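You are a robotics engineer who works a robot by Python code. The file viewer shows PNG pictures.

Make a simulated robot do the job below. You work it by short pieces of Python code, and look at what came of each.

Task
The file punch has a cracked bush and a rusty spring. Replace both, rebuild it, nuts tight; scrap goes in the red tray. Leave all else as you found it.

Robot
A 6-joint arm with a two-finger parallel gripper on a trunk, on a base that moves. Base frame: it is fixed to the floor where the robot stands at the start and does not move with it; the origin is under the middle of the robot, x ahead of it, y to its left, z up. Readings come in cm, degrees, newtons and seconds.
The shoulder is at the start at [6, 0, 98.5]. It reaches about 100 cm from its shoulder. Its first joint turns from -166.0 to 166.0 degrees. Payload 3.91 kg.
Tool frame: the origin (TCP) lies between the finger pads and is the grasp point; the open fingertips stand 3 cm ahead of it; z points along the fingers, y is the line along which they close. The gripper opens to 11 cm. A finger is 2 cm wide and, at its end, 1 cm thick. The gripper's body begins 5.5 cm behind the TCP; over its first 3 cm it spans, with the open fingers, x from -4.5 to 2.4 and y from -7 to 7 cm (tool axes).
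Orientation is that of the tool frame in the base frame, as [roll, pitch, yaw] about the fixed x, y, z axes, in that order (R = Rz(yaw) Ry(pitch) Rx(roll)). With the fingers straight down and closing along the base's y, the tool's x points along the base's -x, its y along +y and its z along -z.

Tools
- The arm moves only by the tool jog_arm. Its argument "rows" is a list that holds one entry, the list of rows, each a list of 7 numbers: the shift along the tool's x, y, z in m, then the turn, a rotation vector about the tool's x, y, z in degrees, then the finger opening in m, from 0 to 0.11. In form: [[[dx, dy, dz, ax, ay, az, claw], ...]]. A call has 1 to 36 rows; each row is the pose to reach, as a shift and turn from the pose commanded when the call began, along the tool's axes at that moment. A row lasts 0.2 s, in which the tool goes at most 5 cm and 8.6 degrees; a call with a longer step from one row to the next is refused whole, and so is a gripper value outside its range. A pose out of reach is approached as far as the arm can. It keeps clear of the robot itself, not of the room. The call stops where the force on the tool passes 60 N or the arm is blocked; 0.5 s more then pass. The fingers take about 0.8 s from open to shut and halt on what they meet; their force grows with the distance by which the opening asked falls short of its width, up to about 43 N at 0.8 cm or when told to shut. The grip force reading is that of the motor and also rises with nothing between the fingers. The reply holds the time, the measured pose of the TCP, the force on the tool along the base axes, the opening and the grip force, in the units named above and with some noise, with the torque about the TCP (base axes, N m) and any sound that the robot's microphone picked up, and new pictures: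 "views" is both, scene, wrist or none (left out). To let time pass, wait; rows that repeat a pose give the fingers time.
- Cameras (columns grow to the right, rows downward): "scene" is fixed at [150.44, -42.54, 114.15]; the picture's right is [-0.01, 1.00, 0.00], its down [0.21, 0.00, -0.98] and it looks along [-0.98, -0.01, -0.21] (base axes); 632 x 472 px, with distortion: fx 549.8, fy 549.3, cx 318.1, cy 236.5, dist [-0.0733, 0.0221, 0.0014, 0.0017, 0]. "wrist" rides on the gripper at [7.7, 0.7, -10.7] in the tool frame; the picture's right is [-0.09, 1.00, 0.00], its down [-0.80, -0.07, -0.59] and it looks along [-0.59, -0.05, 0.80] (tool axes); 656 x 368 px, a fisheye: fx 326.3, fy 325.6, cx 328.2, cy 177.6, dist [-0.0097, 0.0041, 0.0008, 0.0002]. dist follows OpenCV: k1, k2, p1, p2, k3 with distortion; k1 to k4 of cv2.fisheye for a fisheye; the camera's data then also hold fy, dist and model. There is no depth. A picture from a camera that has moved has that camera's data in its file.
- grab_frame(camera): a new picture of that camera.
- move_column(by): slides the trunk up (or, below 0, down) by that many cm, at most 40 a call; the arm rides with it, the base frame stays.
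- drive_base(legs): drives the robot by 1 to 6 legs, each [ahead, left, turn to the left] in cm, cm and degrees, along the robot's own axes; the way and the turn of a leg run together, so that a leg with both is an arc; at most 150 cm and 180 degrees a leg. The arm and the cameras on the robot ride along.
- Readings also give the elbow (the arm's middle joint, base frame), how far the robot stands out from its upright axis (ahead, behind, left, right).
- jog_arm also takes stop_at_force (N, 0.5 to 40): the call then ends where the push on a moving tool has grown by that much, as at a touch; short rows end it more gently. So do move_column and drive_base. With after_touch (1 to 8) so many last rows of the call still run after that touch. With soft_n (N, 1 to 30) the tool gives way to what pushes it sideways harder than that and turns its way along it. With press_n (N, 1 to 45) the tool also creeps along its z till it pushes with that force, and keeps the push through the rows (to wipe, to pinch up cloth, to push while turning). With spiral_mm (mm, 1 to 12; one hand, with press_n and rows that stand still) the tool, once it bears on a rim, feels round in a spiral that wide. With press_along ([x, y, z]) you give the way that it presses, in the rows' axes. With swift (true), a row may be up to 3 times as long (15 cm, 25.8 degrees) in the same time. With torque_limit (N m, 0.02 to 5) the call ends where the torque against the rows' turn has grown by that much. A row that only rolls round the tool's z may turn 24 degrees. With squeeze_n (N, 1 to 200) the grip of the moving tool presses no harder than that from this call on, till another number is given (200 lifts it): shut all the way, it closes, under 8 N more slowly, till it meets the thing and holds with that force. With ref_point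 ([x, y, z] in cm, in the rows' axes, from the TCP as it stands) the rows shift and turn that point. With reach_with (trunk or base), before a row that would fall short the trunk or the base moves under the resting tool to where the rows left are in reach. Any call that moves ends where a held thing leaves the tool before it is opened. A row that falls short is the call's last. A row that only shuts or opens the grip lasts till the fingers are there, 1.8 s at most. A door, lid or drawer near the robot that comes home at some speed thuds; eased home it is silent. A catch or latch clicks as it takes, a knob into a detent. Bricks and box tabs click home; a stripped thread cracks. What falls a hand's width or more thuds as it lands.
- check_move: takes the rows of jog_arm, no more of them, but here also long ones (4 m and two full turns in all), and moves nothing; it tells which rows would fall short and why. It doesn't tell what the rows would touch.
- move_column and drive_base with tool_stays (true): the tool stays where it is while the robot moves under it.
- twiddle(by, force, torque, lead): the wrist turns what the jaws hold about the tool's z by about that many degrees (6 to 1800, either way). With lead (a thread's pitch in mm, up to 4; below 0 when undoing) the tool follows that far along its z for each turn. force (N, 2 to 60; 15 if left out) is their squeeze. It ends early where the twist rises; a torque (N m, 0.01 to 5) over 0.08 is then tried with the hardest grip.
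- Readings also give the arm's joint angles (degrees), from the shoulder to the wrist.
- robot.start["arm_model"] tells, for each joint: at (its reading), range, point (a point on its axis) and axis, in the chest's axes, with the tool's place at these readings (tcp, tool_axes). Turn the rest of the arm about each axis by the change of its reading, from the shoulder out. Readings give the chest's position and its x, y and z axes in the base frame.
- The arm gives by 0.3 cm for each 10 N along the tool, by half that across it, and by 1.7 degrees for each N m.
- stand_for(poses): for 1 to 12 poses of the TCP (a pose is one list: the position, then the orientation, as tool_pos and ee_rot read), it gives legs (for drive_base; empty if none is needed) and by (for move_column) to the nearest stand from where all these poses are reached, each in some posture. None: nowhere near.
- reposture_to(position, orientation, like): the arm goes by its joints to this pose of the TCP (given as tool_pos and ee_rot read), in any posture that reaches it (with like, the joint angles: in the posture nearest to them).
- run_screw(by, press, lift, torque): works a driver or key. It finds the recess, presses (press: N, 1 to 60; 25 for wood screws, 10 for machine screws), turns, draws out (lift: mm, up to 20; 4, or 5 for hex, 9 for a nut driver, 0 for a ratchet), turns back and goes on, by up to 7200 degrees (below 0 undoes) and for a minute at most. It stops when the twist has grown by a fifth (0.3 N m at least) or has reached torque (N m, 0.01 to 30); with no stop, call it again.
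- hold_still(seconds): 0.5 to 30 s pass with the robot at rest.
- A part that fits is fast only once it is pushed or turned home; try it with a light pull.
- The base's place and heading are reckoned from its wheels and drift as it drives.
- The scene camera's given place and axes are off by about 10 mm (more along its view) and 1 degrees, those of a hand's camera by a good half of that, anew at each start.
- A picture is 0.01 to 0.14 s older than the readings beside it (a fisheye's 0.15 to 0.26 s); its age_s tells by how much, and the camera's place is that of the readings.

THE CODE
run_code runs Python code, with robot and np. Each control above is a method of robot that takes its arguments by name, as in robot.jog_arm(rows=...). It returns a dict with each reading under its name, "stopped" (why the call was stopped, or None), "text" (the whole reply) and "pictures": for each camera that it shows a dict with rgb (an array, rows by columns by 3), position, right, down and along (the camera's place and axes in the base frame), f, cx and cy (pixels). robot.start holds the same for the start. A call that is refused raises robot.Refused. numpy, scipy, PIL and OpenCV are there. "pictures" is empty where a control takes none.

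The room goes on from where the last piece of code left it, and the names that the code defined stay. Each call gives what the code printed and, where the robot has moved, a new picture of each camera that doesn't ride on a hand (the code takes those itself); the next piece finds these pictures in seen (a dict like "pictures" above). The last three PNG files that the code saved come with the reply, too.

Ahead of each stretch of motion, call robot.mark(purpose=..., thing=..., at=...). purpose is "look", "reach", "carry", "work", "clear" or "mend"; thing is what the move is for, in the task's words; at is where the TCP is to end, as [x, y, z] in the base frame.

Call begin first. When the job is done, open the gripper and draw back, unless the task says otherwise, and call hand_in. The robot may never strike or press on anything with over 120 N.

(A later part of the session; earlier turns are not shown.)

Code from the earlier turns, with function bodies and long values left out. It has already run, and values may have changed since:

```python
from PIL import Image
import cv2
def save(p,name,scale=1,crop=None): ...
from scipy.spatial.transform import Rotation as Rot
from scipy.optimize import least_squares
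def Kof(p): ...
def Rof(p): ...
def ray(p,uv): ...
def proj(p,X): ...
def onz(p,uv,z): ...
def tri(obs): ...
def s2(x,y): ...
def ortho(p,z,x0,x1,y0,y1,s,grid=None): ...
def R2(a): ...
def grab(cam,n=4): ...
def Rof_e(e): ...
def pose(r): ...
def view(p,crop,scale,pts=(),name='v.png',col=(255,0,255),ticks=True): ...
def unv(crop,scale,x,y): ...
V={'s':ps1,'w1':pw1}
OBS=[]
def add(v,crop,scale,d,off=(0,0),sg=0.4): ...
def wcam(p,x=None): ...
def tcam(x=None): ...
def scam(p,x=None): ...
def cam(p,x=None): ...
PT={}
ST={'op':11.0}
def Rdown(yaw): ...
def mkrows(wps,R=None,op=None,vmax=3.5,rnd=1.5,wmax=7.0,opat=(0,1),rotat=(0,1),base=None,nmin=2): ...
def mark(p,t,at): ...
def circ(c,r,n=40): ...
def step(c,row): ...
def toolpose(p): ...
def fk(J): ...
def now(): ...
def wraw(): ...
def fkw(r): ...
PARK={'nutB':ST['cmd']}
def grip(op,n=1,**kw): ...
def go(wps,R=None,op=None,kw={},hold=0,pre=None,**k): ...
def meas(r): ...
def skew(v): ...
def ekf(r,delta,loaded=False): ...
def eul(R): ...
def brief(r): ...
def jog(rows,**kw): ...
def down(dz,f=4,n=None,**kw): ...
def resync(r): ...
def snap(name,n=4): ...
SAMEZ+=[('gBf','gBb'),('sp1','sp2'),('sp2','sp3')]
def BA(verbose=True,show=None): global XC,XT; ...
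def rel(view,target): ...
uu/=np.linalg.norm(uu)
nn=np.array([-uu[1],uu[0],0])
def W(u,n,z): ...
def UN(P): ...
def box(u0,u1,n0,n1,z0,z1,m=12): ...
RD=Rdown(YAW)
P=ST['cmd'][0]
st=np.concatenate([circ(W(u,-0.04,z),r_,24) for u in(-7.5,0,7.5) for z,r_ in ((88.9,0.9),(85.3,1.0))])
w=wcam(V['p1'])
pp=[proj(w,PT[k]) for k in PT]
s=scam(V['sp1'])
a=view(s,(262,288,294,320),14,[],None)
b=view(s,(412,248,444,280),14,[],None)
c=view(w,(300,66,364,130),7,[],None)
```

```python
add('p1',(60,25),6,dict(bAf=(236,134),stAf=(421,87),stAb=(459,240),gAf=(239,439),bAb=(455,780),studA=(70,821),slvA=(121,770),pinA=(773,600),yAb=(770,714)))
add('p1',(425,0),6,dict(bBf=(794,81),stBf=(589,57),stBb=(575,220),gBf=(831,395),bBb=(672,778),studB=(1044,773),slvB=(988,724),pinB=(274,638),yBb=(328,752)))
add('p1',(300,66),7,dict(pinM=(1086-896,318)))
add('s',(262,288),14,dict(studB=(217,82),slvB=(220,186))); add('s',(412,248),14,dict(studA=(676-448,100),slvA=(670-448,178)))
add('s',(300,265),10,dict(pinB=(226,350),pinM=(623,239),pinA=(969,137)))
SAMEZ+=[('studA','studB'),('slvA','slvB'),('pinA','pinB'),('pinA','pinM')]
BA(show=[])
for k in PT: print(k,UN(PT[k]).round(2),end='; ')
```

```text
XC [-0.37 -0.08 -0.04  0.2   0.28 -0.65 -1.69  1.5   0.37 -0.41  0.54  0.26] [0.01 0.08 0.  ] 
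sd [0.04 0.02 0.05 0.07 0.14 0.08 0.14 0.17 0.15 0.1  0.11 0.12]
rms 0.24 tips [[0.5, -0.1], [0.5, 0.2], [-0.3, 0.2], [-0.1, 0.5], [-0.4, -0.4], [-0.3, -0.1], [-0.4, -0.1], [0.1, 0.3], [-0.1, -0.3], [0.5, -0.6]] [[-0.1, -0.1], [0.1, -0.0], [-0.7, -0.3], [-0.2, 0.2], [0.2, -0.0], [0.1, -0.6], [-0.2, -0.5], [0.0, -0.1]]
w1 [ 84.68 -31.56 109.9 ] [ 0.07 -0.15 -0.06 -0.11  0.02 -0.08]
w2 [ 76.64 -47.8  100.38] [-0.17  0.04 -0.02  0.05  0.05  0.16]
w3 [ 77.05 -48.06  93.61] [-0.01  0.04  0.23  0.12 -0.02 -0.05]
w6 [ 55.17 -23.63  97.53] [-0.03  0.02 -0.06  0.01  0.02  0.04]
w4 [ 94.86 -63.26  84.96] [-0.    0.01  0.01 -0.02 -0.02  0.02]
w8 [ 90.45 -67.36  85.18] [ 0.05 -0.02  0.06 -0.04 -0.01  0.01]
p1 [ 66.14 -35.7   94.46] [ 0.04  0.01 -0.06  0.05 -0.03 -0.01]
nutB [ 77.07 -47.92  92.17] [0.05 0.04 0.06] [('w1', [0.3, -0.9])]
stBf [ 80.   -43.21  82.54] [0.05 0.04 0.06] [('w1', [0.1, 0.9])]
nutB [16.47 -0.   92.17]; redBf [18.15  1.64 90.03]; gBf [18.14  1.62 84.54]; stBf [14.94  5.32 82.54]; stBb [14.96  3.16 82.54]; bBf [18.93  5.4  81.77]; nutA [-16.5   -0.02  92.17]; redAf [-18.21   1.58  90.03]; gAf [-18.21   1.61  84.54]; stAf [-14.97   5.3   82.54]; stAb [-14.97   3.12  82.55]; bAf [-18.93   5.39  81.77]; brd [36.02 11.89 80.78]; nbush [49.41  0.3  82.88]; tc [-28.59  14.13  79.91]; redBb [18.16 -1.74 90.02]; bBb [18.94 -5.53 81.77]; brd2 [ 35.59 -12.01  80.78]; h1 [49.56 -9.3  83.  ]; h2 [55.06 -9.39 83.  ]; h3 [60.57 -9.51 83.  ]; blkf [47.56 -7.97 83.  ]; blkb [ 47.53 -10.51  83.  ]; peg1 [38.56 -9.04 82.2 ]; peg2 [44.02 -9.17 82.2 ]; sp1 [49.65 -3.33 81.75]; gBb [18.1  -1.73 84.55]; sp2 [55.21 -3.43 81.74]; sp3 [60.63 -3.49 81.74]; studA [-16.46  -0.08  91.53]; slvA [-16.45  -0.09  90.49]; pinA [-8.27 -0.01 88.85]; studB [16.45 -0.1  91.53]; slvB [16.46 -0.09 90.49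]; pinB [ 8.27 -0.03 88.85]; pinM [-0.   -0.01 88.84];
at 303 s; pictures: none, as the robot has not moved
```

```python
from scipy.ndimage import map_coordinates, gaussian_filter
def samp(im,uv):
    return np.stack([map_coordinates(im[...,c],[uv[...,1],uv[...,0]],order=1,mode='nearest') for c in range(3)],-1)
def fmask(op,held=None):
    m=np.zeros((368,656),np.uint8); tc=tcam()
    for sy in (1,-1):
        pts=[[x,sy*(op/2+y),z] for x in(-1.1,1.1) for y in(-0.05,1.5) for z in (3.15,0,-4)]
        cv2.fillConvexPoly(m,cv2.convexHull(proj(tc,pts).round().astype(np.int32)),1)
    cv2.fillConvexPoly(m,np.array([[60,300],[112,222],[545,200],[600,290],[600,368],[60,368]],np.int32),1)
    if held is not None:
        r_,z0,z1=held; pts=np.r_[circ([0,0,z0],r_,16),circ([0,0,z1],r_,16)]
        cv2.fillConvexPoly(m,cv2.convexHull(proj(tc,pts).round().astype(np.int32)),1)
    return cv2.dilate(m,np.ones((7,7),np.uint8))>0
EDG=[((-14.96,3.14,82.54),(14.95,3.15,82.54)),((-14.97,3.14,82.54),(-14.97,5.3,82.54)),((14.95,3.15,82.54),(14.95,5.3,82.54)),
     ((-18.2,1.61,84.54),(18.13,1.62,84.54)),((-18.21,1.61,84.54),(-18.21,-1.7,84.54)),((18.13,1.62,84.54),(18.13,-1.7,84.54)),
     ((-18.2,-1.73,84.54),(-12.5,-1.73,84.54)),((18.1,-1.73,84.54),(12.5,-1.73,84.54)),
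     ((-18.93,5.39,81.77),(-18.93,-5.5,81.77)),((18.93,5.4,81.77),(18.93,-5.5,81.77)),((-18.9,-5.53,81.77),(18.9,-5.53,81.77))]
def loc(name,op=None,held=None,show=False,extra=None):
    p=V[name]; im=gaussian_filter(p['rgb'].astype(float),(0.6,0.6,0)); mk=fmask(ST['r']['opening'] if op is None else op,held)
    if extra is not None: mk=mk|extra
    X=[];T=[];E=[]
    for k,(a,b) in enumerate(EDG):
        a=W(*a);b=W(*b);L=np.linalg.norm(b-a); n=max(6,int(L/0.5))
        for t in (np.arange(n)+0.5)/n*(1-0.3/L)+0.15/L: X.append(a+(b-a)*t);T.append((b-a)/L);E.append(k)
    X=np.array(X);T=np.array(T);E=np.array(E); pr=p['prior']; d=np.zeros(6)
    def cm(d): q=dict(p); q['pose']=(pr[0]+d[:3],Rot.from_rotvec(np.radians(d[3:])).as_matrix()@pr[1]); return wcam(q)
    for rng in (3.5,2.2,1.6):
        c=cm(d); uv=proj(c,X); t=proj(c,X+0.05*T)-uv; t/=np.linalg.norm(t,axis=1)[:,None]; nr=np.c_[-t[:,1],t[:,0]]
        ok=(uv[:,0]>6)&(uv[:,0]<650)&(uv[:,1]>4)&(uv[:,1]<360); ok[ok]=~mk[uv[ok,1].astype(int),uv[ok,0].astype(int)]
        o=np.arange(-rng,rng+.01,0.1); g=0
        for a in (-1,0,1):
            q=uv[:,None]+o[None,:,None]*nr[:,None]+a*t[:,None]; g=g+samp(im,q+0.6*nr[:,None])-samp(im,q-0.6*nr[:,None])
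        g=np.linalg.norm(g/3,axis=2); j=g.argmax(1); ok&=(j>0)&(j<len(o)-1)&(g.max(1)>18)
        tg=uv+o[j][:,None]*nr
        f=lambda d: np.r_[((proj(cm(d),X[ok])-tg[ok])*nr[ok]).sum(1)/0.6,d[:3]/0.12,d[3:]/0.15]
        s=least_squares(f,d,loss='cauchy',f_scale=1.0); d=s.x
    p['pose']=cm(d)['pose']; e=f(d)[:-6]*0.6
    print(name,'loc',UN(p['pose'][0]).round(2),eul(p['pose'][1]).round(2),'d',d.round(2),'n',ok.sum(),'med',np.median(np.abs(e)).round(2))
    if show: view(p,(0,0,656,230),2,tg[ok][np.abs(e)<0.7],'t.png')
    return p['pose']
def fitc(c,X,r_,arc=(0,360),rr=0.0,sr=0.25):
    im=gaussian_filter(c['rgb'].astype(float),(0.6,0.6,0)); a=np.radians(np.linspace(arc[0],arc[1],48))
    D=np.cos(a)[:,None]*nn+np.sin(a)[:,None]*uu
    def sc(z):
        P=X+z[0]*uu+z[1]*nn+(r_+z[2])*D; q=proj(c,P); m=proj(c,P+0.02*D)-q; m/=np.linalg.norm(m,axis=1)[:,None]
        return -np.sqrt(np.linalg.norm(samp(im,q+0.7*m)-samp(im,q-0.7*m),axis=1)).mean()
    G=[(x,y,z) for x in np.arange(-sr,sr+.01,0.04) for y in np.arange(-sr,sr+.01,0.04) for z in (np.linspace(-rr,rr,5) if rr else [0])]
    z=np.array(min(G,key=sc))
    for st_ in (0.02,0.01,0.005):
        for it in range(3): z=np.array(min([z+st_*np.array([x,y,w_]) for x in(-1,0,1) for y in (-1,0,1) for w_ in ((-1,0,1) if rr else [0])],key=sc))
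    return X+z[0]*uu+z[1]*nn,r_+z[2]
print(UN(V['p1']['pose'][0]),eul(V['p1']['pose'][1]))
loc('p1',show=True); loc('w6',4.6); loc('w3',4.2); loc('w7',4.2)
c,r_=fitc(wcam(V['p1']),W(0,0,88.85),0.9,rr=0.08); print(UN(c),r_)
```

```text
[ 0.0703  0.0703 94.4612] [-179.9289   -0.179    42.0688]
p1 loc [ 0.11  0.02 94.42] [-179.86   -0.41   42.07] d [ 0.04 -0.05 -0.1   0.25 -0.16 -0.01] n 182 med 0.19
w6 loc [-16.15  -0.02  97.55] [-179.62   -0.27   42.2 ] d [-0.01 -0.07 -0.04  0.15  0.01  0.02] n 158 med 0.2
w3 loc [16.54 -0.11 93.65] [179.82  -0.03  41.88] d [-0.03  0.05  0.27  0.07 -0.13  0.02] n 150 med 0.11
w7 loc [-16.31   0.05  93.87] [-179.83   -0.16   42.23] d [-0.06 -0.01  0.12  0.01 -0.03  0.06] n 134 med 0.16
[ 0.005 -0.045 88.85 ] 0.985
at 303 s; pictures: t.png
```

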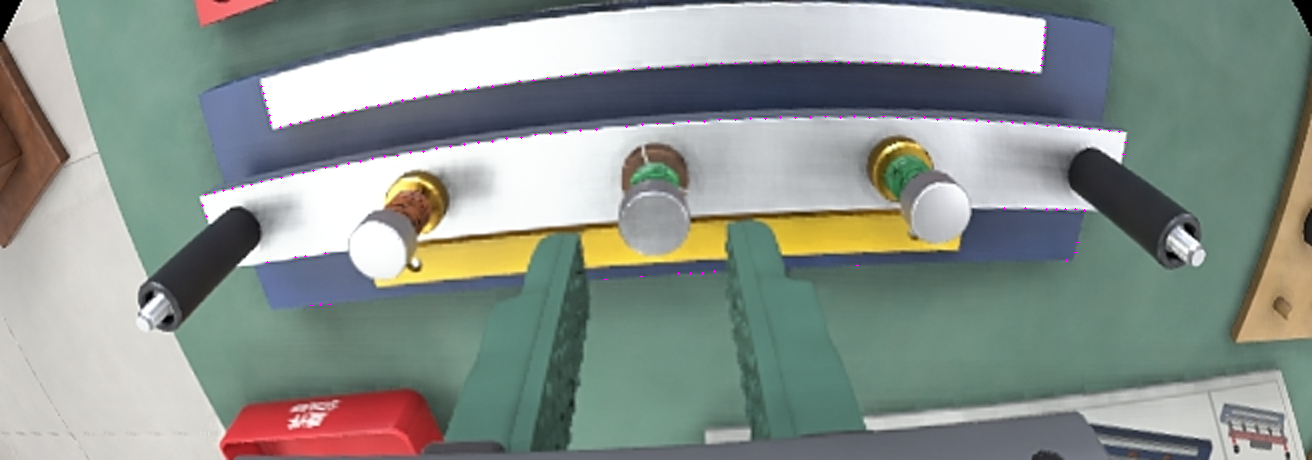

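```python
go([rel('p1',W(0,-0.04,91.0))],None,3.0,vmax=1.8)
grip(0,1,squeeze_n=15)
w,s=snap('p2'); loc('p2',held=(1.1,2,3.2)); GP={'pinM':V['p2']['pose']}
mark('carry','middle punch pin',PT['h1']+[0,0,3.5])
P=ST['cmd'][0]
go([P+[0,0,5.6]],None,0,vmax=1.6,hold=1)
w,s=snap('p3'); loc('p3',held=(1.1,2,7))
a=view(V['p2'],(280,70,380,180),6,[],None); b=view(w,(280,70,380,180),6,[],None); Image.fromarray(np.hstack([a,b])).save('a.png')
view(s,(335,240,395,335),10,[],'b.png')
```

```text
t 304.7 cmd [ 65.91 -35.67  91.14] [180.    -0.02  42.09] meas [ 65.83 -35.67  91.24] [179.84  -0.04  42.07] 
   {'force': [0.0, 0.0, -0.5], 'moment': [-0.02, 0.0, -0.02], 'opening': 3.02, 'grip_force': 0.1} J [19.7, 40.8, 0.0, 79.7, 0.1, 59.5, -14.3] trunk [-40.0, 14.0] stop: None {}
t 306.1 cmd [ 65.9  -35.68  91.15] [179.99  -0.03  42.08] meas [ 65.87 -35.72  91.17] [179.93  -0.09  41.98] 
   {'force': [-0.5, -0.1, -0.2], 'moment': [0.03, -0.04, -0.01], 'opening': 1.86, 'grip_force': 12.2} J [19.6, 40.9, 0.0, 79.7, 0.1, 59.4, -14.2] trunk [-40.0, 14.0] stop: None {'mean force': [-0.12, 0.03, 0.03]}
p2 loc [-0.09 -0.15 91.06] [179.96  -0.17  42.06] d [-0.02 -0.03 -0.09  0.07 -0.08  0.03] n 196 med 0.2
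t 307.4 cmd [ 65.91 -35.68  96.72] [179.99  -0.03  42.08] meas [ 65.95 -35.66  96.66] [179.97  -0.11  42.05] 
   {'force': [0.6, 0.5, -0.8], 'moment': [-0.01, -0.06, -0.01], 'opening': 1.86, 'grip_force': 12.7} J [19.5, 36.6, 0.0, 76.7, 0.0, 66.8, -14.1] trunk [-40.0, 14.0] stop: None {}
p3 loc [ 0.06 -0.17 96.14] [179.94  -0.2   42.05] d [ 0.02 -0.18 -0.55  0.06 -0.13 -0.01] n 176 med 0.2
at 307 s; pictures: scene, a.png, b.png
```

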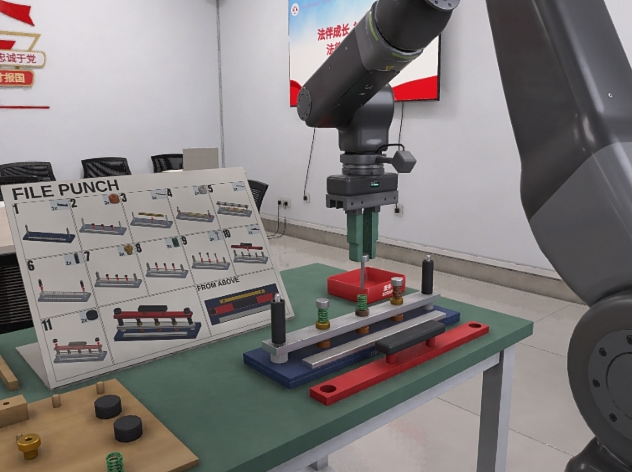

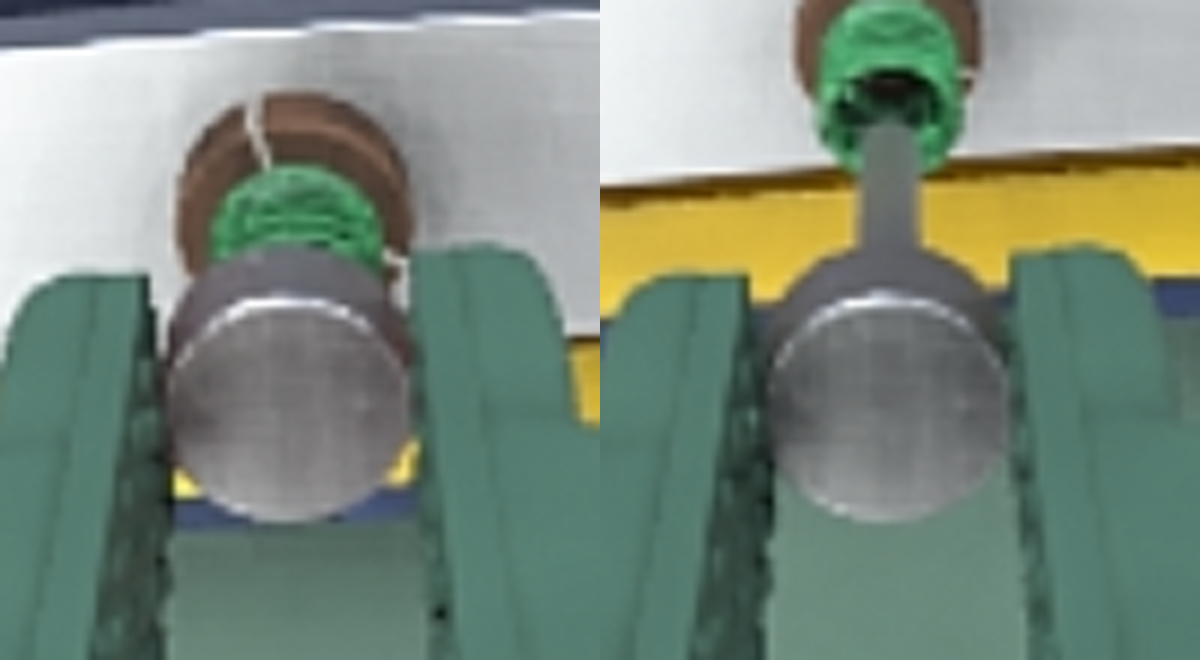

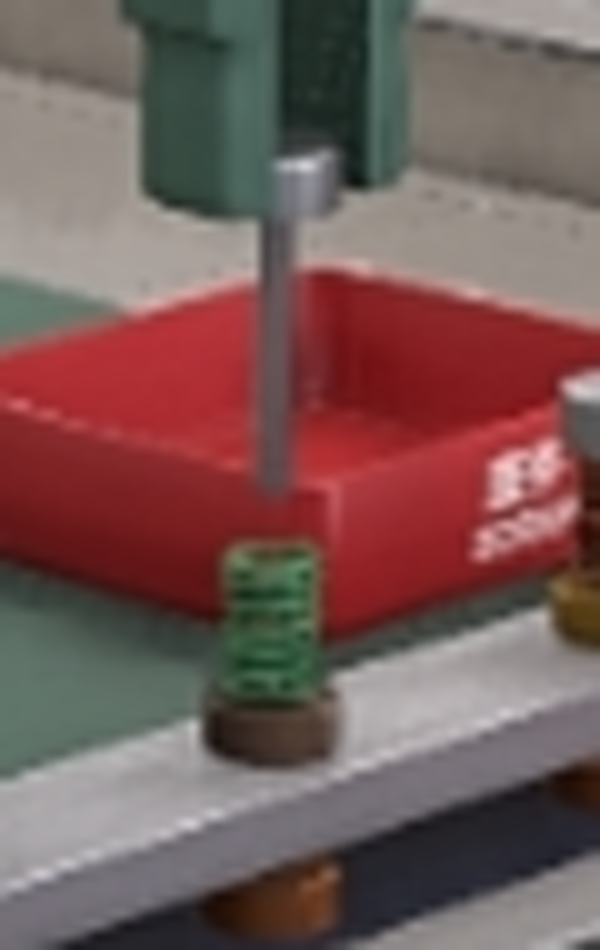

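```python
def zat(s,uv,xy):
    zs=np.arange(78,105,0.01); q=proj(s,np.c_[np.tile(xy[:2],(len(zs),1)),zs]); i=np.abs(q[:,1]-uv[1]).argmin(); return zs[i],q[i,0]-uv[0]
s=scam(V['sp3'])
for n_,uv in (('tip',(274,495)),('spring top',(272,548)),('head top',(285,155))): print(n_,zat(s,unv((335,240),10,*uv),W(0,-0.04,0)))
P=ST['cmd'][0]; H1=PT['h1'].copy()
go([P+[0,0,3],W(12,-3,101),W(42,-8,98),H1+[0,0,12],H1+[0,0,8.5]],RD,0,vmax=3.6,hold=3)
w,s=snap('p4'); w=wcam(w)
view(w,(270,50,390,170),8,[proj(w,PT['h1'])]+list(proj(tcam(),circ([0,0,7.7],0.3,12))),'a.png'); save(w,'b.png',2)
view(scam(s),(0,340,70,440),9,[proj(scam(s),H1)],'c.png')
```

```text
tip (np.float64(88.73000000000549), np.float64(-0.13694781040663884))
spring top (np.float64(87.86000000000504), np.float64(0.008230593401719943))
head top (np.float64(94.2300000000083), np.float64(-0.894759130710554))
t 313.5 cmd [ 92.29 -78.7   91.46] [-180.     -0.01   42.09] meas [ 92.27 -78.69  91.45] [179.98  -0.05  42.08] 
   {'force': [-0.5, -0.7, 0.2], 'moment': [0.01, 0.03, -0.01], 'opening': 1.86, 'grip_force': 12.2} J [-27.5, 55.6, 0.0, 50.7, 0.0, 73.6, 32.9] trunk [-40.0, 14.0] stop: None {'mean force': [0.03, -0.01, -0.42]}
at 313 s; pictures: scene, a.png, b.png, c.png
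```

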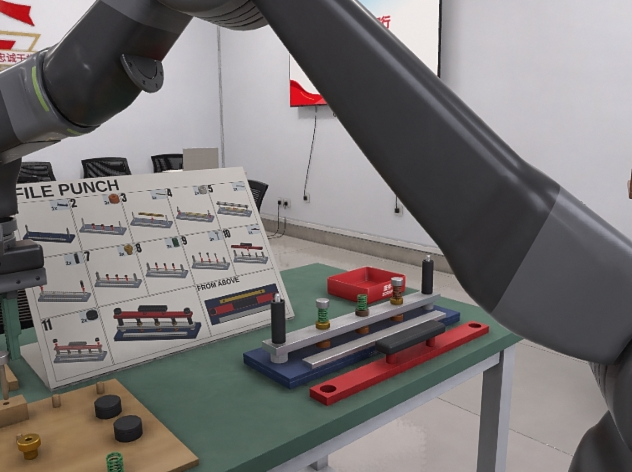

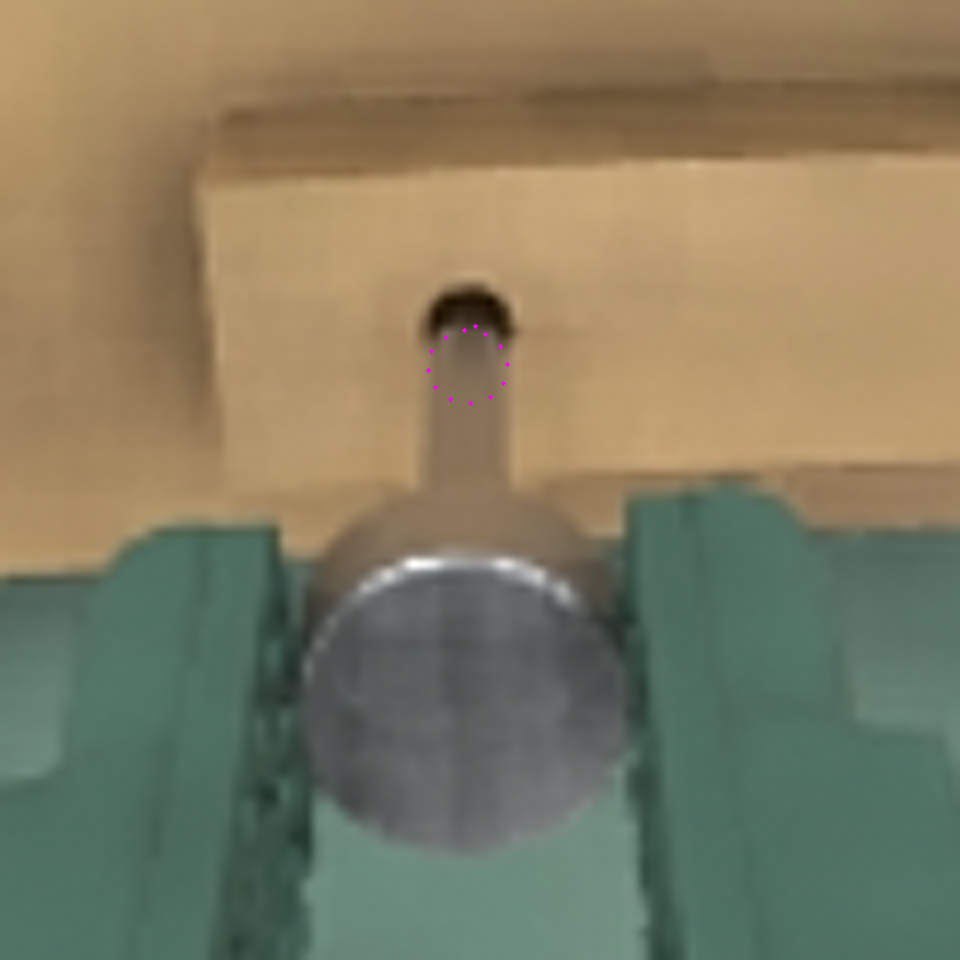

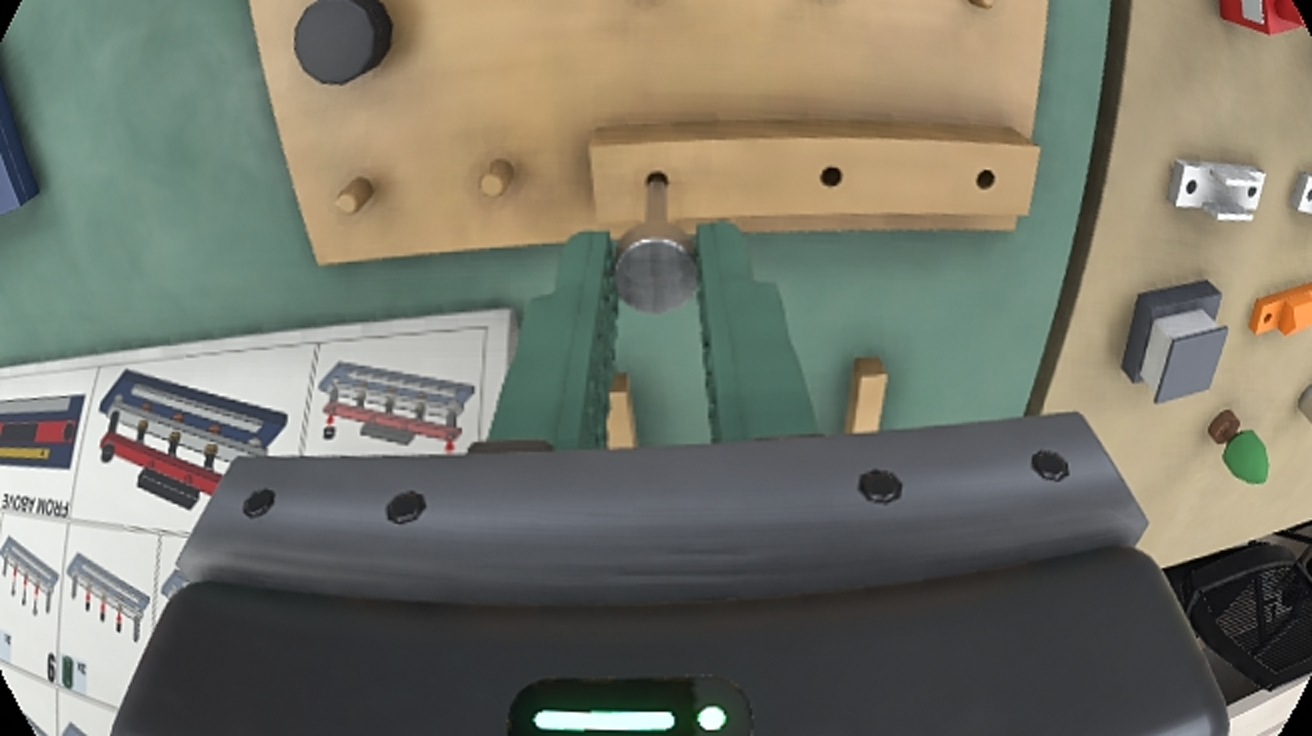

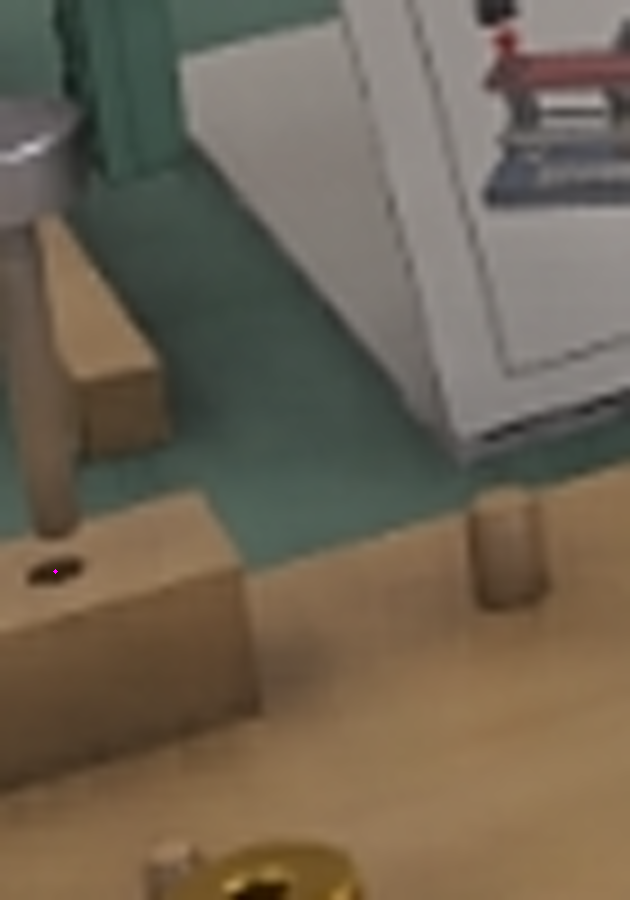

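```python
def intool(uv,z): return onz(tcam(),uv,z)
add('p4',(270,50),8,dict(h1=(468,328),blkf=(197,184)))
w=wcam(V['p4'])
for k,r_ in (('h2',0.35),('h3',0.35)):
    c,rr=fitc(w,PT[k],r_,rr=0.04); OBS.append(('p4',k,proj(w,c),0.3)); print(k,UN(c),rr)
OBS.append(('p4','brd2',np.array([317.5/2,265/2]),0.8))
BA(verbose=False); P,R=V['p4']['pose']
print(UN(P),UN(PT['h1']),'hole in tool',R.T@(PT['h1']-P))
c,rr=fitc(w,P+R@[0,0,2.2],0.95,arc=(70,290),rr=0.04,sr=0.2); P_,R_=w['pose']; print('head in tool',R_.T@(c-P_),rr)
s=scam(V['sp4']); print(zat(s,unv((0,340),9,54,530),PT['h1']))
```

```text
h2 [55.0294 -9.4014 83.0009] 0.33499999999999996
h3 [60.5485 -9.4978 83.0025] 0.33999999999999997
[49.5107 -9.3495 91.4295] [49.5265 -9.2955 83.0189] hole in tool [0.0482 0.0099 8.4106]
head in tool [0.1074 0.0676 2.2212] 1.005
(np.float64(83.60000000000286), np.float64(-0.4781544388602139))
at 313 s; pictures: none, as the robot has not moved
```

```python
r=down(3.3,4,n=9)
w,s=snap('p5'); view(scam(s),(0,340,70,440),6,[proj(scam(s),H1)],'c.png')
```

```text
t 315.9 cmd [ 92.29 -78.7   88.76] [-180.     -0.01   42.08] meas [ 92.3  -78.71  88.77] [-179.99   -0.05   42.03] 
   {'force': [0.4, -0.1, 1.4], 'moment': [-0.01, 0.0, 0.0], 'opening': 1.86, 'grip_force': 12.7} J [-27.5, 57.3, 0.0, 52.0, 0.0, 70.7, 32.9] trunk [-40.0, 14.0] stop: stopped in row 9: the force on the tool changed by as much as was asked; the commanded pose now lies on the row's line, as far along as the tool got {}
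at 316 s; pictures: scene, c.png
```

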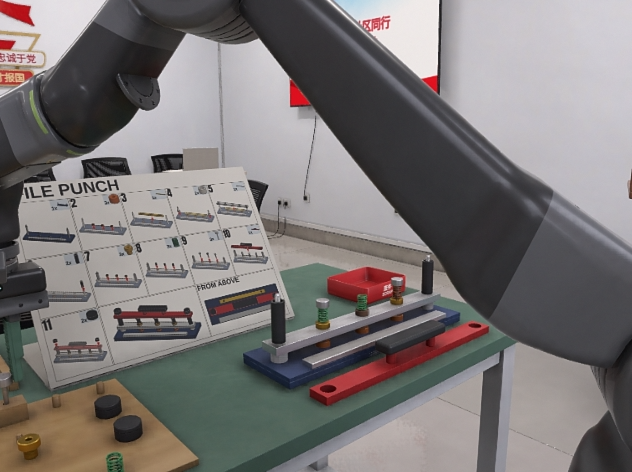

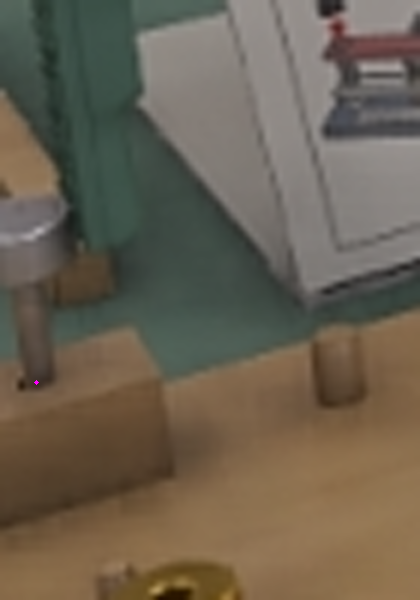

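```python
PARK['pinM']=ST['cmd']; P=ST['cmd'][0]
mark('clear','middle punch pin',P+[0,0,4])
grip(3.0)
mark('reach','green spring',W(0,0,89.3))
go([P+[0,0,6],W(38,-7,97),W(14,-2,97.5),W(0,0,96),W(0,0,92.5)],RD,3.0,vmax=4.2,hold=3)
w,s=snap('q1'); loc('q1'); w=wcam(w)
c,rr=fitc(w,W(0,-0.04,87.8),0.76,arc=(80,280),rr=0.04); print(UN(c),rr)
view(w,(280,60,380,160),8,proj(w,circ(c,rr,20)),'a.png')
```

```text
t 316.6 cmd [ 92.3  -78.69  88.73] [-180.     -0.02   42.08] meas [ 92.31 -78.66  88.68] [-179.97   -0.11   42.05] 
   {'force': [-0.6, 0.0, 1.0], 'moment': [-0.03, 0.0, -0.01], 'opening': 2.98, 'grip_force': 0.1} J [-27.5, 57.3, 0.0, 52.1, 0.0, 70.7, 32.9] trunk [-40.0, 14.0] stop: None {'mean force': [-0.01, -0.31, 0.35]}
t 322.3 cmd [ 66.06 -35.9   92.42] [180.    -0.01  42.1 ] meas [ 66.06 -35.94  92.4 ] [180.    -0.13  42.1 ] 
   {'force': [-0.5, -0.4, -0.4], 'moment': [-0.02, -0.01, 0.01], 'opening': 2.98, 'grip_force': 0.0} J [19.2, 39.8, 0.0, 79.3, -0.1, 61.0, -13.8] trunk [-40.0, 14.0] stop: None {'mean force': [0.15, -0.21, 0.02]}
q1 loc [-0.02 -0.28 92.24] [-179.99   -0.39   42.05] d [-0.24  0.05 -0.16  0.23 -0.23 -0.05] n 186 med 0.2
[ 0.075  0.05  87.8  ] 0.745
at 322 s; pictures: scene, a.png
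```

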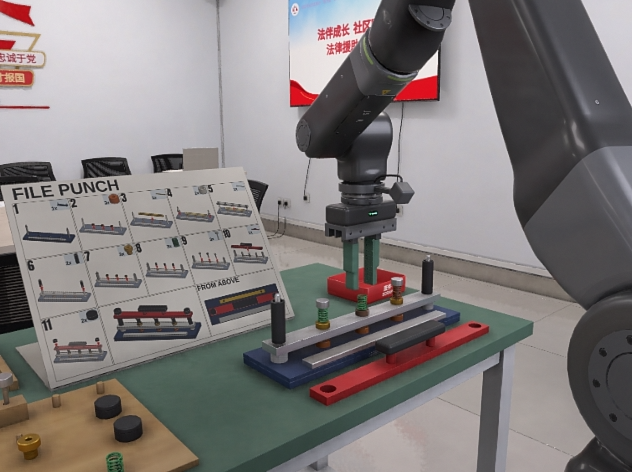

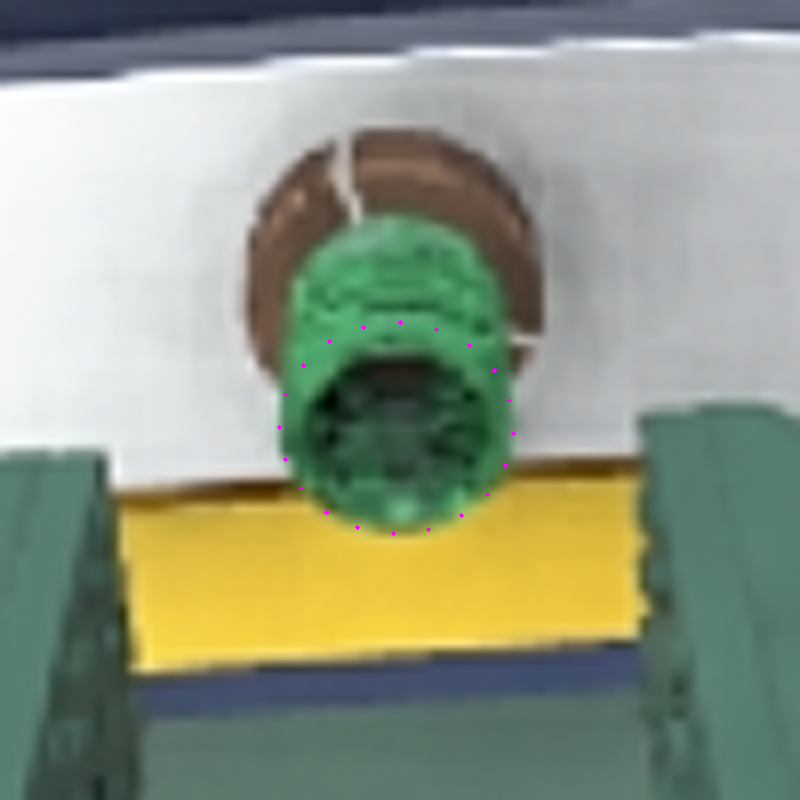

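```python
go([rel('q1',np.r_[c[:2]-0.04*nn[:2],89.2])],None,2.8,vmax=1.8)
grip(0,1,squeeze_n=8)
w,s=snap('q2'); loc('q2',held=(0.9,1.2,4)); GP['sprM']=V['q2']['pose']
SP1=PT['sp1'].copy()
mark('carry','green spring',[SP1[0],SP1[1],84.8])
P=ST['cmd'][0]
go([P+[0,0,8.5],W(16,-1.5,98.5),W(44,-3.3,95),SP1+[0,0,9],SP1+[0,0,5.5]],RD,0,vmax=3.8,hold=3)
w,s=snap('q3'); w=wcam(w)
a=view(V['q2'],(280,70,380,180),6,[],None); b=view(w,(280,70,380,180),6,[proj(w,SP1)],None); Image.fromarray(np.hstack([a,b])).save('a.png'); save(w,'b.png',2)
view(scam(s),(0,380,70,460),8,[proj(scam(s),SP1)],'c.png')
```

```text
t 323.5 cmd [ 66.35 -35.7   89.44] [-179.98   -0.     42.09] meas [ 66.37 -35.63  89.52] [-179.73    0.09   42.07] 
   {'force': [0.4, 0.4, 0.2], 'moment': [0.03, 0.01, 0.02], 'opening': 2.99, 'grip_force': 0.1} J [19.3, 41.7, 0.0, 81.7, -0.3, 56.4, -13.7] trunk [-40.0, 14.0] stop: None {}
t 325.1 cmd [ 66.34 -35.67  89.48] [-179.99    0.     42.09] meas [ 66.32 -35.6   89.55] [179.86   0.12  42.07] 
   {'force': [0.2, 0.2, -0.1], 'moment': [0.01, -0.01, 0.0], 'opening': 1.52, 'grip_force': 10.7} J [19.5, 41.7, 0.0, 81.4, 0.2, 56.8, -14.2] trunk [-40.0, 14.0] stop: None {'mean force': [-0.03, -0.04, 0.01]}
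q2 loc [ 0.19  0.2  89.4 ] [179.83  -0.05  42.05] d [-0.01 -0.07 -0.12 -0.   -0.15 -0.03] n 193 med 0.2
t 331.2 cmd [ 96.82 -74.64  87.15] [180.     0.    42.09] meas [ 96.82 -74.61  87.12] [179.89   0.05  42.05] 
   {'force': [0.0, 0.1, -0.3], 'moment': [-0.01, 0.0, 0.03], 'opening': 1.51, 'grip_force': 10.9} J [-30.6, 52.0, 0.0, 65.8, 0.1, 62.0, 36.0] trunk [-40.0, 14.0] stop: None {'mean force': [-0.08, -0.04, -0.25]}
at 331 s; pictures: scene, a.png, b.png, c.png
```

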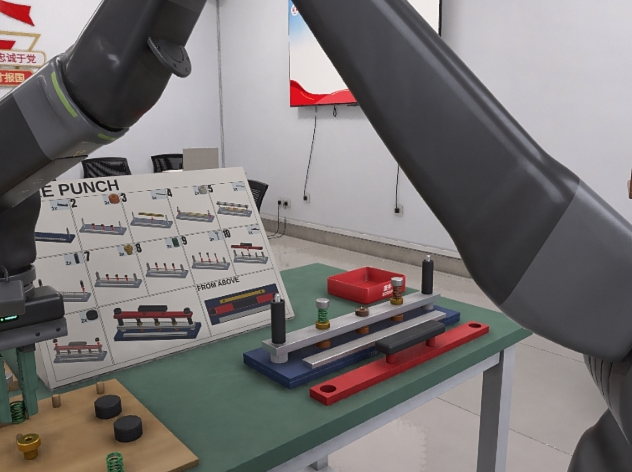

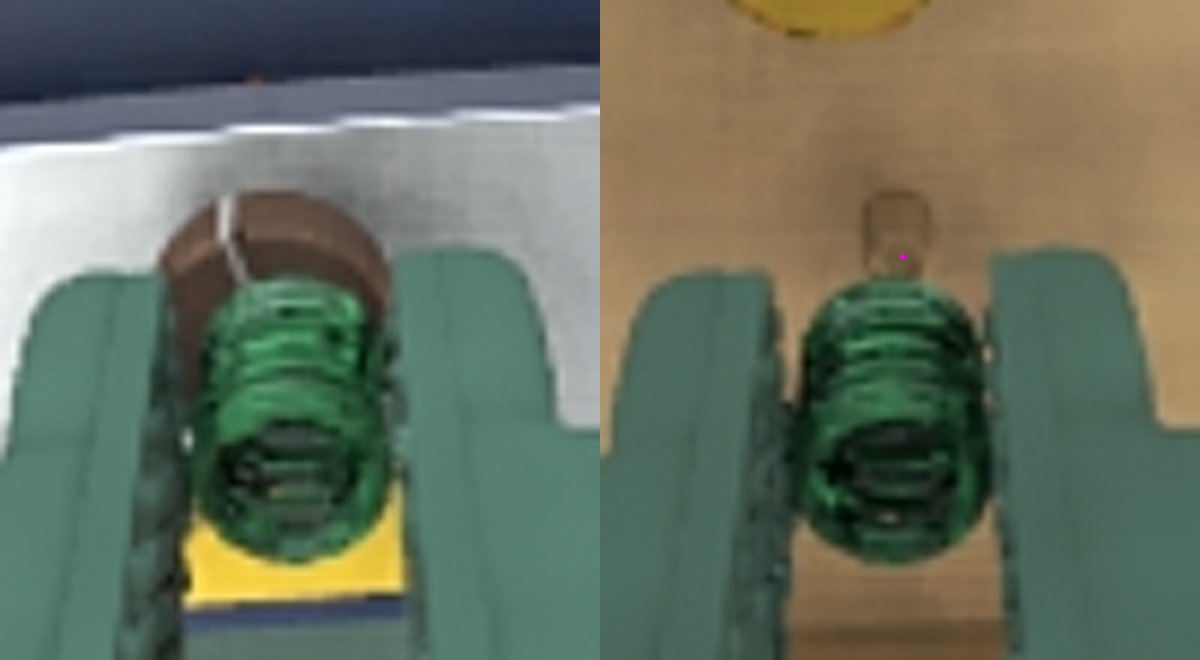

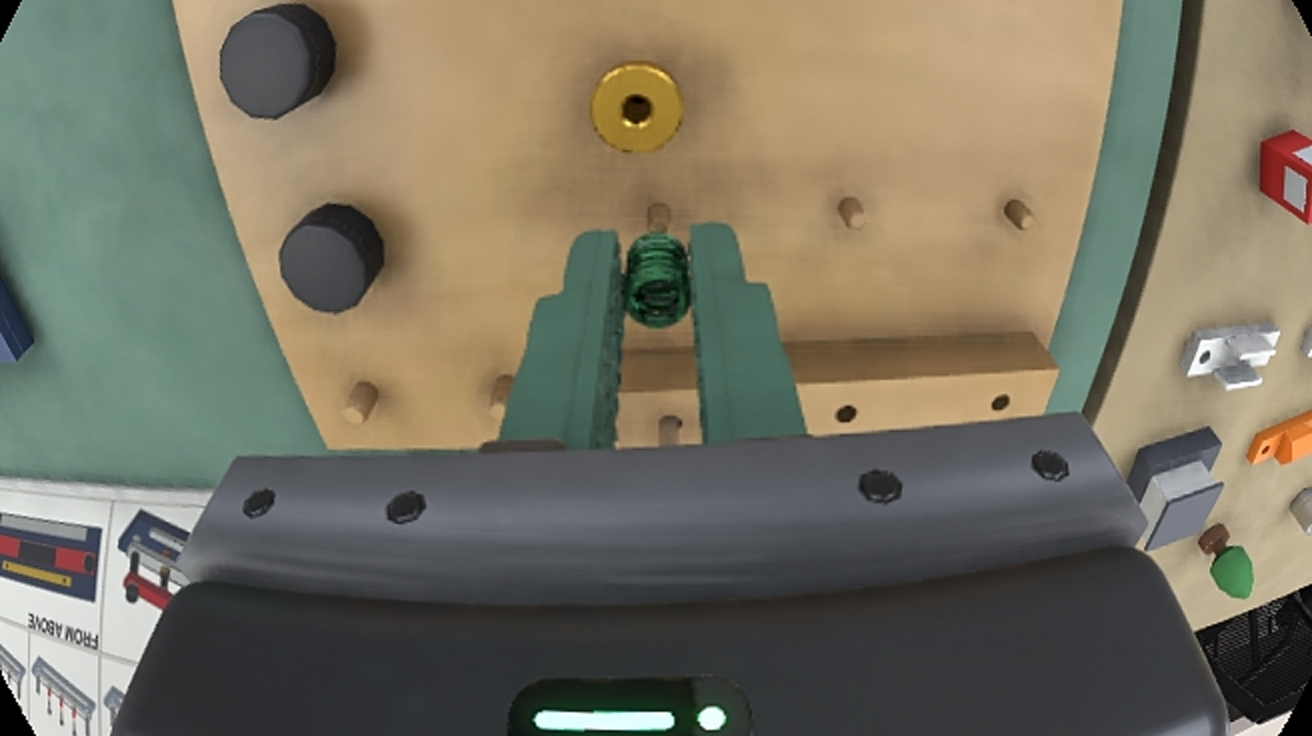

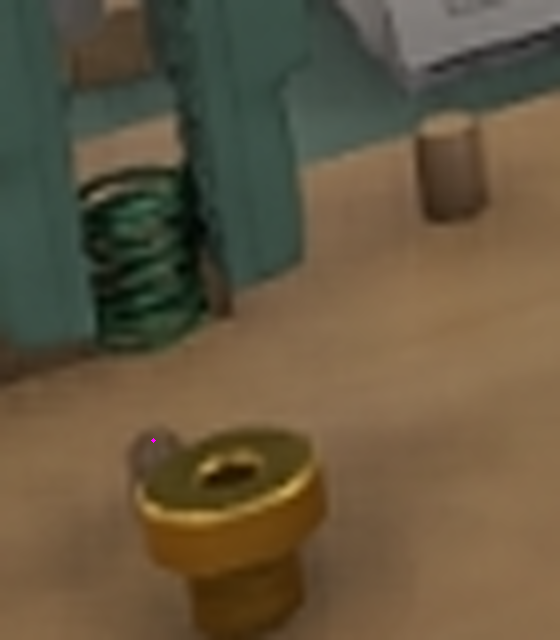

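```python
P,R=V['q3']['pose']; w=wcam(V['q3'])
c,rr=fitc(w,P+R@[0,0,1.6],0.75,arc=(110,250),sr=0.25); sp=R.T@(c-P); pg=intool(unv((280,70),6,298,263),P[2]-SP1[2]); print('spring',sp,'peg',pg)
c,rr=fitc(w,PT['nbush'],1.05,rr=0.06); print(UN(c),rr); OBS.append(('q3','nbush',proj(w,c),0.3))
d=R@np.r_[(pg-sp)[:2],0]; print(d)
go([ST['cmd'][0]+d+[0,0,-0.9]],None,0,vmax=1.0)
r=down(2.0,3,n=6); PARK['sprM']=ST['cmd']
w,s=snap('q4'); view(scam(s),(0,380,70,460),6,[],'c.png')
```

```text
spring [-0.13    0.0201  1.6001] peg [-0.1338  0.0674  5.3688]
[49.3486  0.3011 82.9   ] 1.0450000000000002
[ 0.0289 -0.0378  0.    ]
t 331.9 cmd [ 96.84 -74.74  86.26] [179.99   0.01  42.09] meas [ 96.81 -74.82  86.27] [179.92   0.04  42.08] 
   {'force': [0.8, -0.2, 0.9], 'moment': [0.03, -0.03, -0.03], 'opening': 1.51, 'grip_force': 10.8} J [-30.7, 52.9, 0.0, 65.7, 0.1, 61.3, 36.0] trunk [-40.0, 14.0] stop: None {}
t 333.2 cmd [ 96.86 -74.75  85.6 ] [179.99   0.01  42.09] meas [ 96.91 -74.77  85.59] [179.91   0.11  42.06] 
   {'force': [-1.4, -0.5, -0.4], 'moment': [0.04, -0.04, 0.0], 'opening': 1.51, 'grip_force': 10.5} J [-30.8, 53.4, 0.0, 66.0, 0.0, 60.4, 36.1] trunk [-40.0, 14.0] stop: stopped in row 4: the force on the tool changed by as much as was asked; the commanded pose now lies on the row's line, as far along as the tool got {}
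at 333 s; pictures: scene, c.png
```

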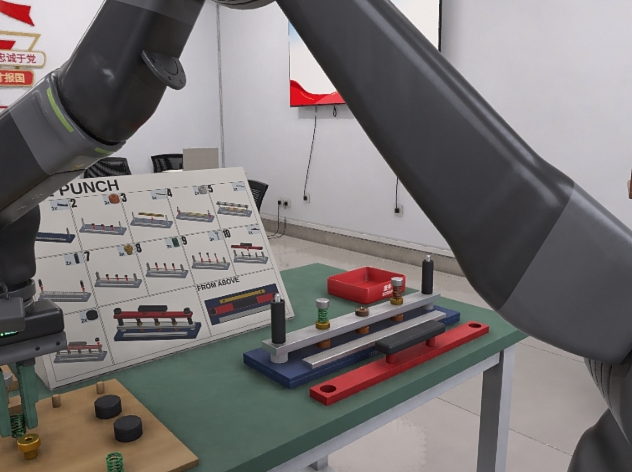

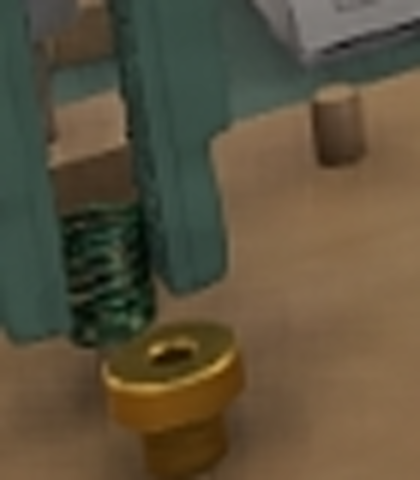

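```python
w=wcam(V['q4']); P,R=w['pose']
pts=list(proj(w,circ(np.r_[SP1[:2],80.78],0.3,12)))
a=view(V['q3'],(295,90,365,175),9,[],None); b=view(w,(295,90,365,175),9,pts,None); Image.fromarray(np.hstack([a,b])).save('a.png')
print(ST['r']['text'])
```

```text
clock: 333.2
tool_pos: [96.88, -74.89, 85.53]
ee_rot: [179.9, 0.1, 42.1]
force: [-1.4, -0.5, -0.4]
moment: [0.04, -0.04, 0.0]
opening: 1.51
grip_force: 10.5
joint angles: [-30.8, 53.4, 0.0, 66.0, 0.0, 60.4, 36.1]
elbow: [109.06, -47.61, 128.04]
joints allow a turn about the tool's z of: [130.0, -200.0]
trunk travel left (down, up): [-40.0, 14.0]
robot x, y, heading: [119.47, -12.9, -132.4]
stands out: [66.3, 28.0, 36.5, 28.0]
chest position: [119.68, -12.6, 98.37]
chest axes: [[-0.676, -0.7369, -0.0015], [0.7369, -0.676, -0.0011], [-0.0002, -0.0018, 1.0]]
stopped in row 4: the force on the tool changed by as much as was asked; the commanded pose now lies on the row's line, as far along as the tool got
at 333 s; pictures: a.png
```

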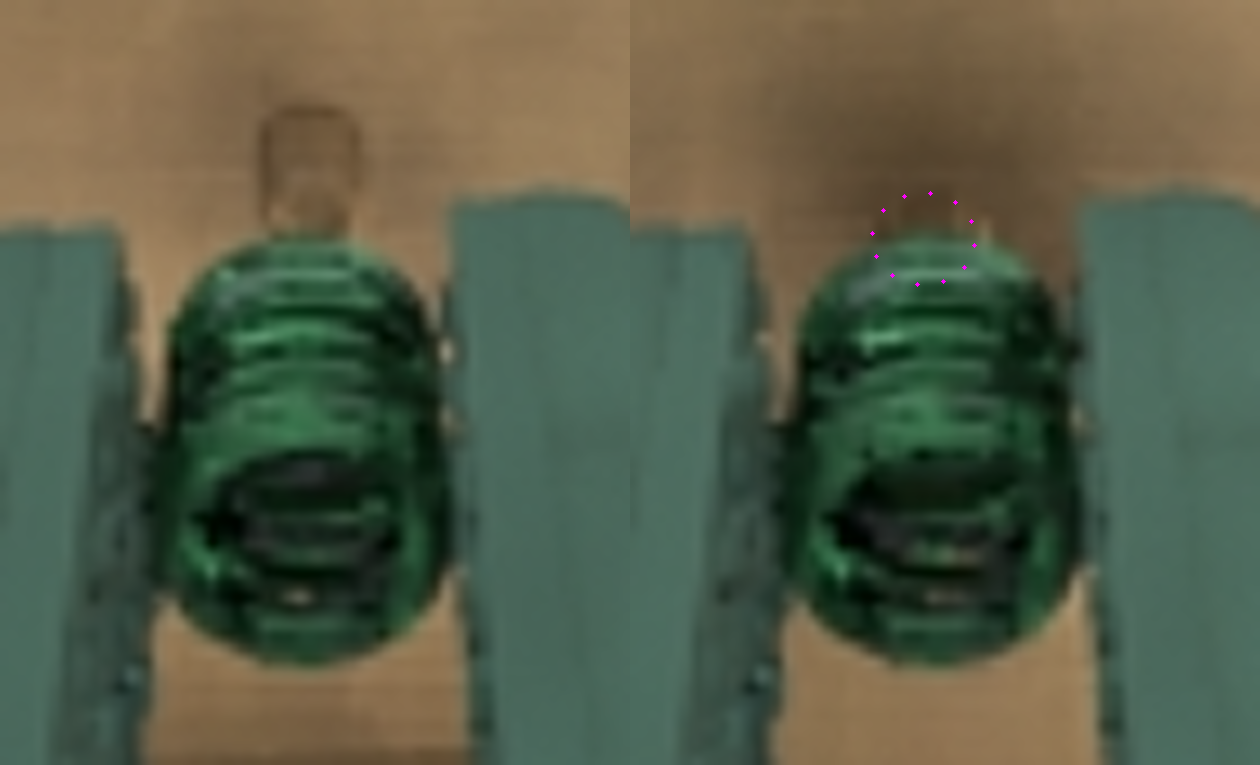

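```python
for z in (3.9,4.1,4.3): print('bottom front edge',z,intool(unv((295,90),9,305,234),z)-[0.76,0,0])
print('top back edge',intool(unv((295,90),9,305,665),1.6)+[0.76,0,0], 'top inner front',intool(unv((295,90),9,305,452),1.55))
for n_,uv in (('q3',(308,105)),('q4',(925-630,200))):
    P,R=V[n_]['pose']; print(n_,'peg foot',intool(unv((295,90),9,*uv),P[2]-80.78)-[0.3,0,0])
s=scam(V['sq4']); P,R=V['q4']['pose']
view(s,(0,400,45,455),16,list(proj(s,circ(P+R@[-0.13,0,4.1],0.76,16)))+list(proj(s,circ(P+R@[-0.13,0,1.55],0.76,16)))+list(proj(s,circ(np.r_[SP1[:2],80.78],0.3,8))),'a.png')
```

```text
bottom front edge 3.9 [-0.3274  0.0706  3.9   ]
bottom front edge 4.1 [-0.4216  0.0629  4.1   ]
bottom front edge 4.3 [-0.5158  0.0553  4.3   ]
top back edge [-0.1239 -0.0238  1.6   ] top inner front [0.3804 0.0727 1.55  ]
q3 peg foot [-0.1253  0.0636  6.3575]
q4 peg foot [-0.0749 -0.0056  4.8151]
at 333 s; pictures: a.png
```

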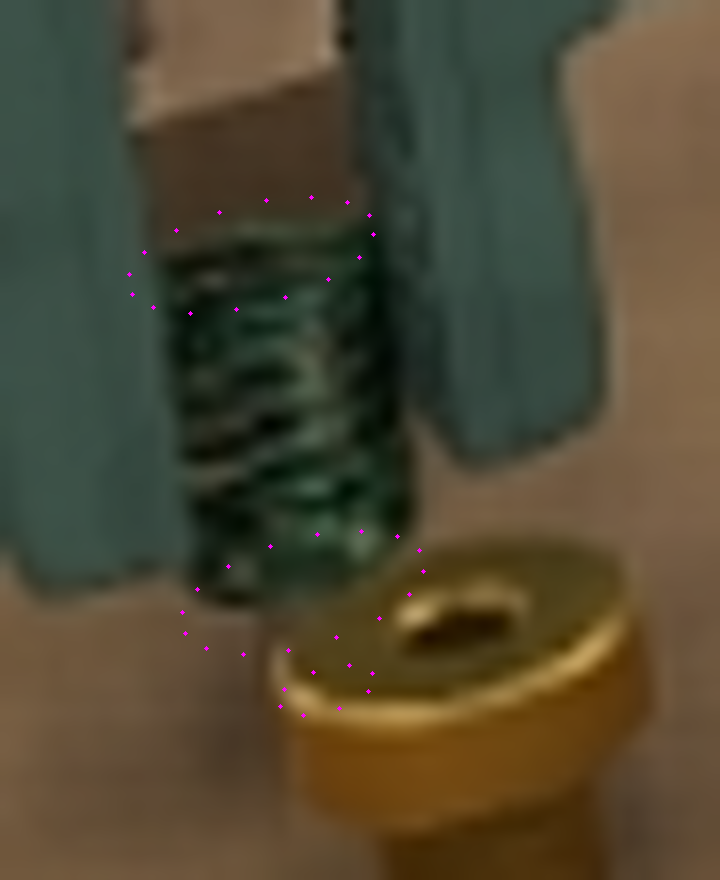

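```python
go([ST['cmd'][0]+0.18*nn+[0,0,0.08]],None,0,vmax=1.0)
r=down(1.5,3,n=6); PARK['sprM']=ST['cmd']
w,s=snap('q5'); a=view(scam(s),(0,400,45,455),12,[],None); b=view(w,(298,90,364,156),10,[],None); Image.fromarray(np.hstack([a,b])).save('a.png')
```

```text
t 334.0 cmd [ 97.01 -74.62  85.69] [179.98   0.01  42.08] meas [ 97.05 -74.58  85.72] [179.89   0.04  42.04] 
   {'force': [0.1, 0.4, -0.5], 'moment': [-0.01, 0.0, 0.0], 'opening': 1.51, 'grip_force': 10.8} J [-30.8, 53.1, 0.0, 66.4, 0.1, 60.4, 36.2] trunk [-40.0, 14.0] stop: None {}
t 335.6 cmd [ 97.02 -74.61  84.86] [179.98   0.02  42.09] meas [ 97.07 -74.59  84.86] [179.91   0.11  42.12] 
   {'force': [-0.1, -0.1, -0.1], 'moment': [0.01, -0.01, -0.01], 'opening': 1.51, 'grip_force': 10.8} J [-30.9, 53.8, 0.0, 66.7, 0.0, 59.3, 36.2] trunk [-40.0, 14.0] stop: stopped in row 5: the force on the tool changed by as much as was asked; the commanded pose now lies on the row's line, as far along as the tool got {}
at 336 s; pictures: scene, a.png
```

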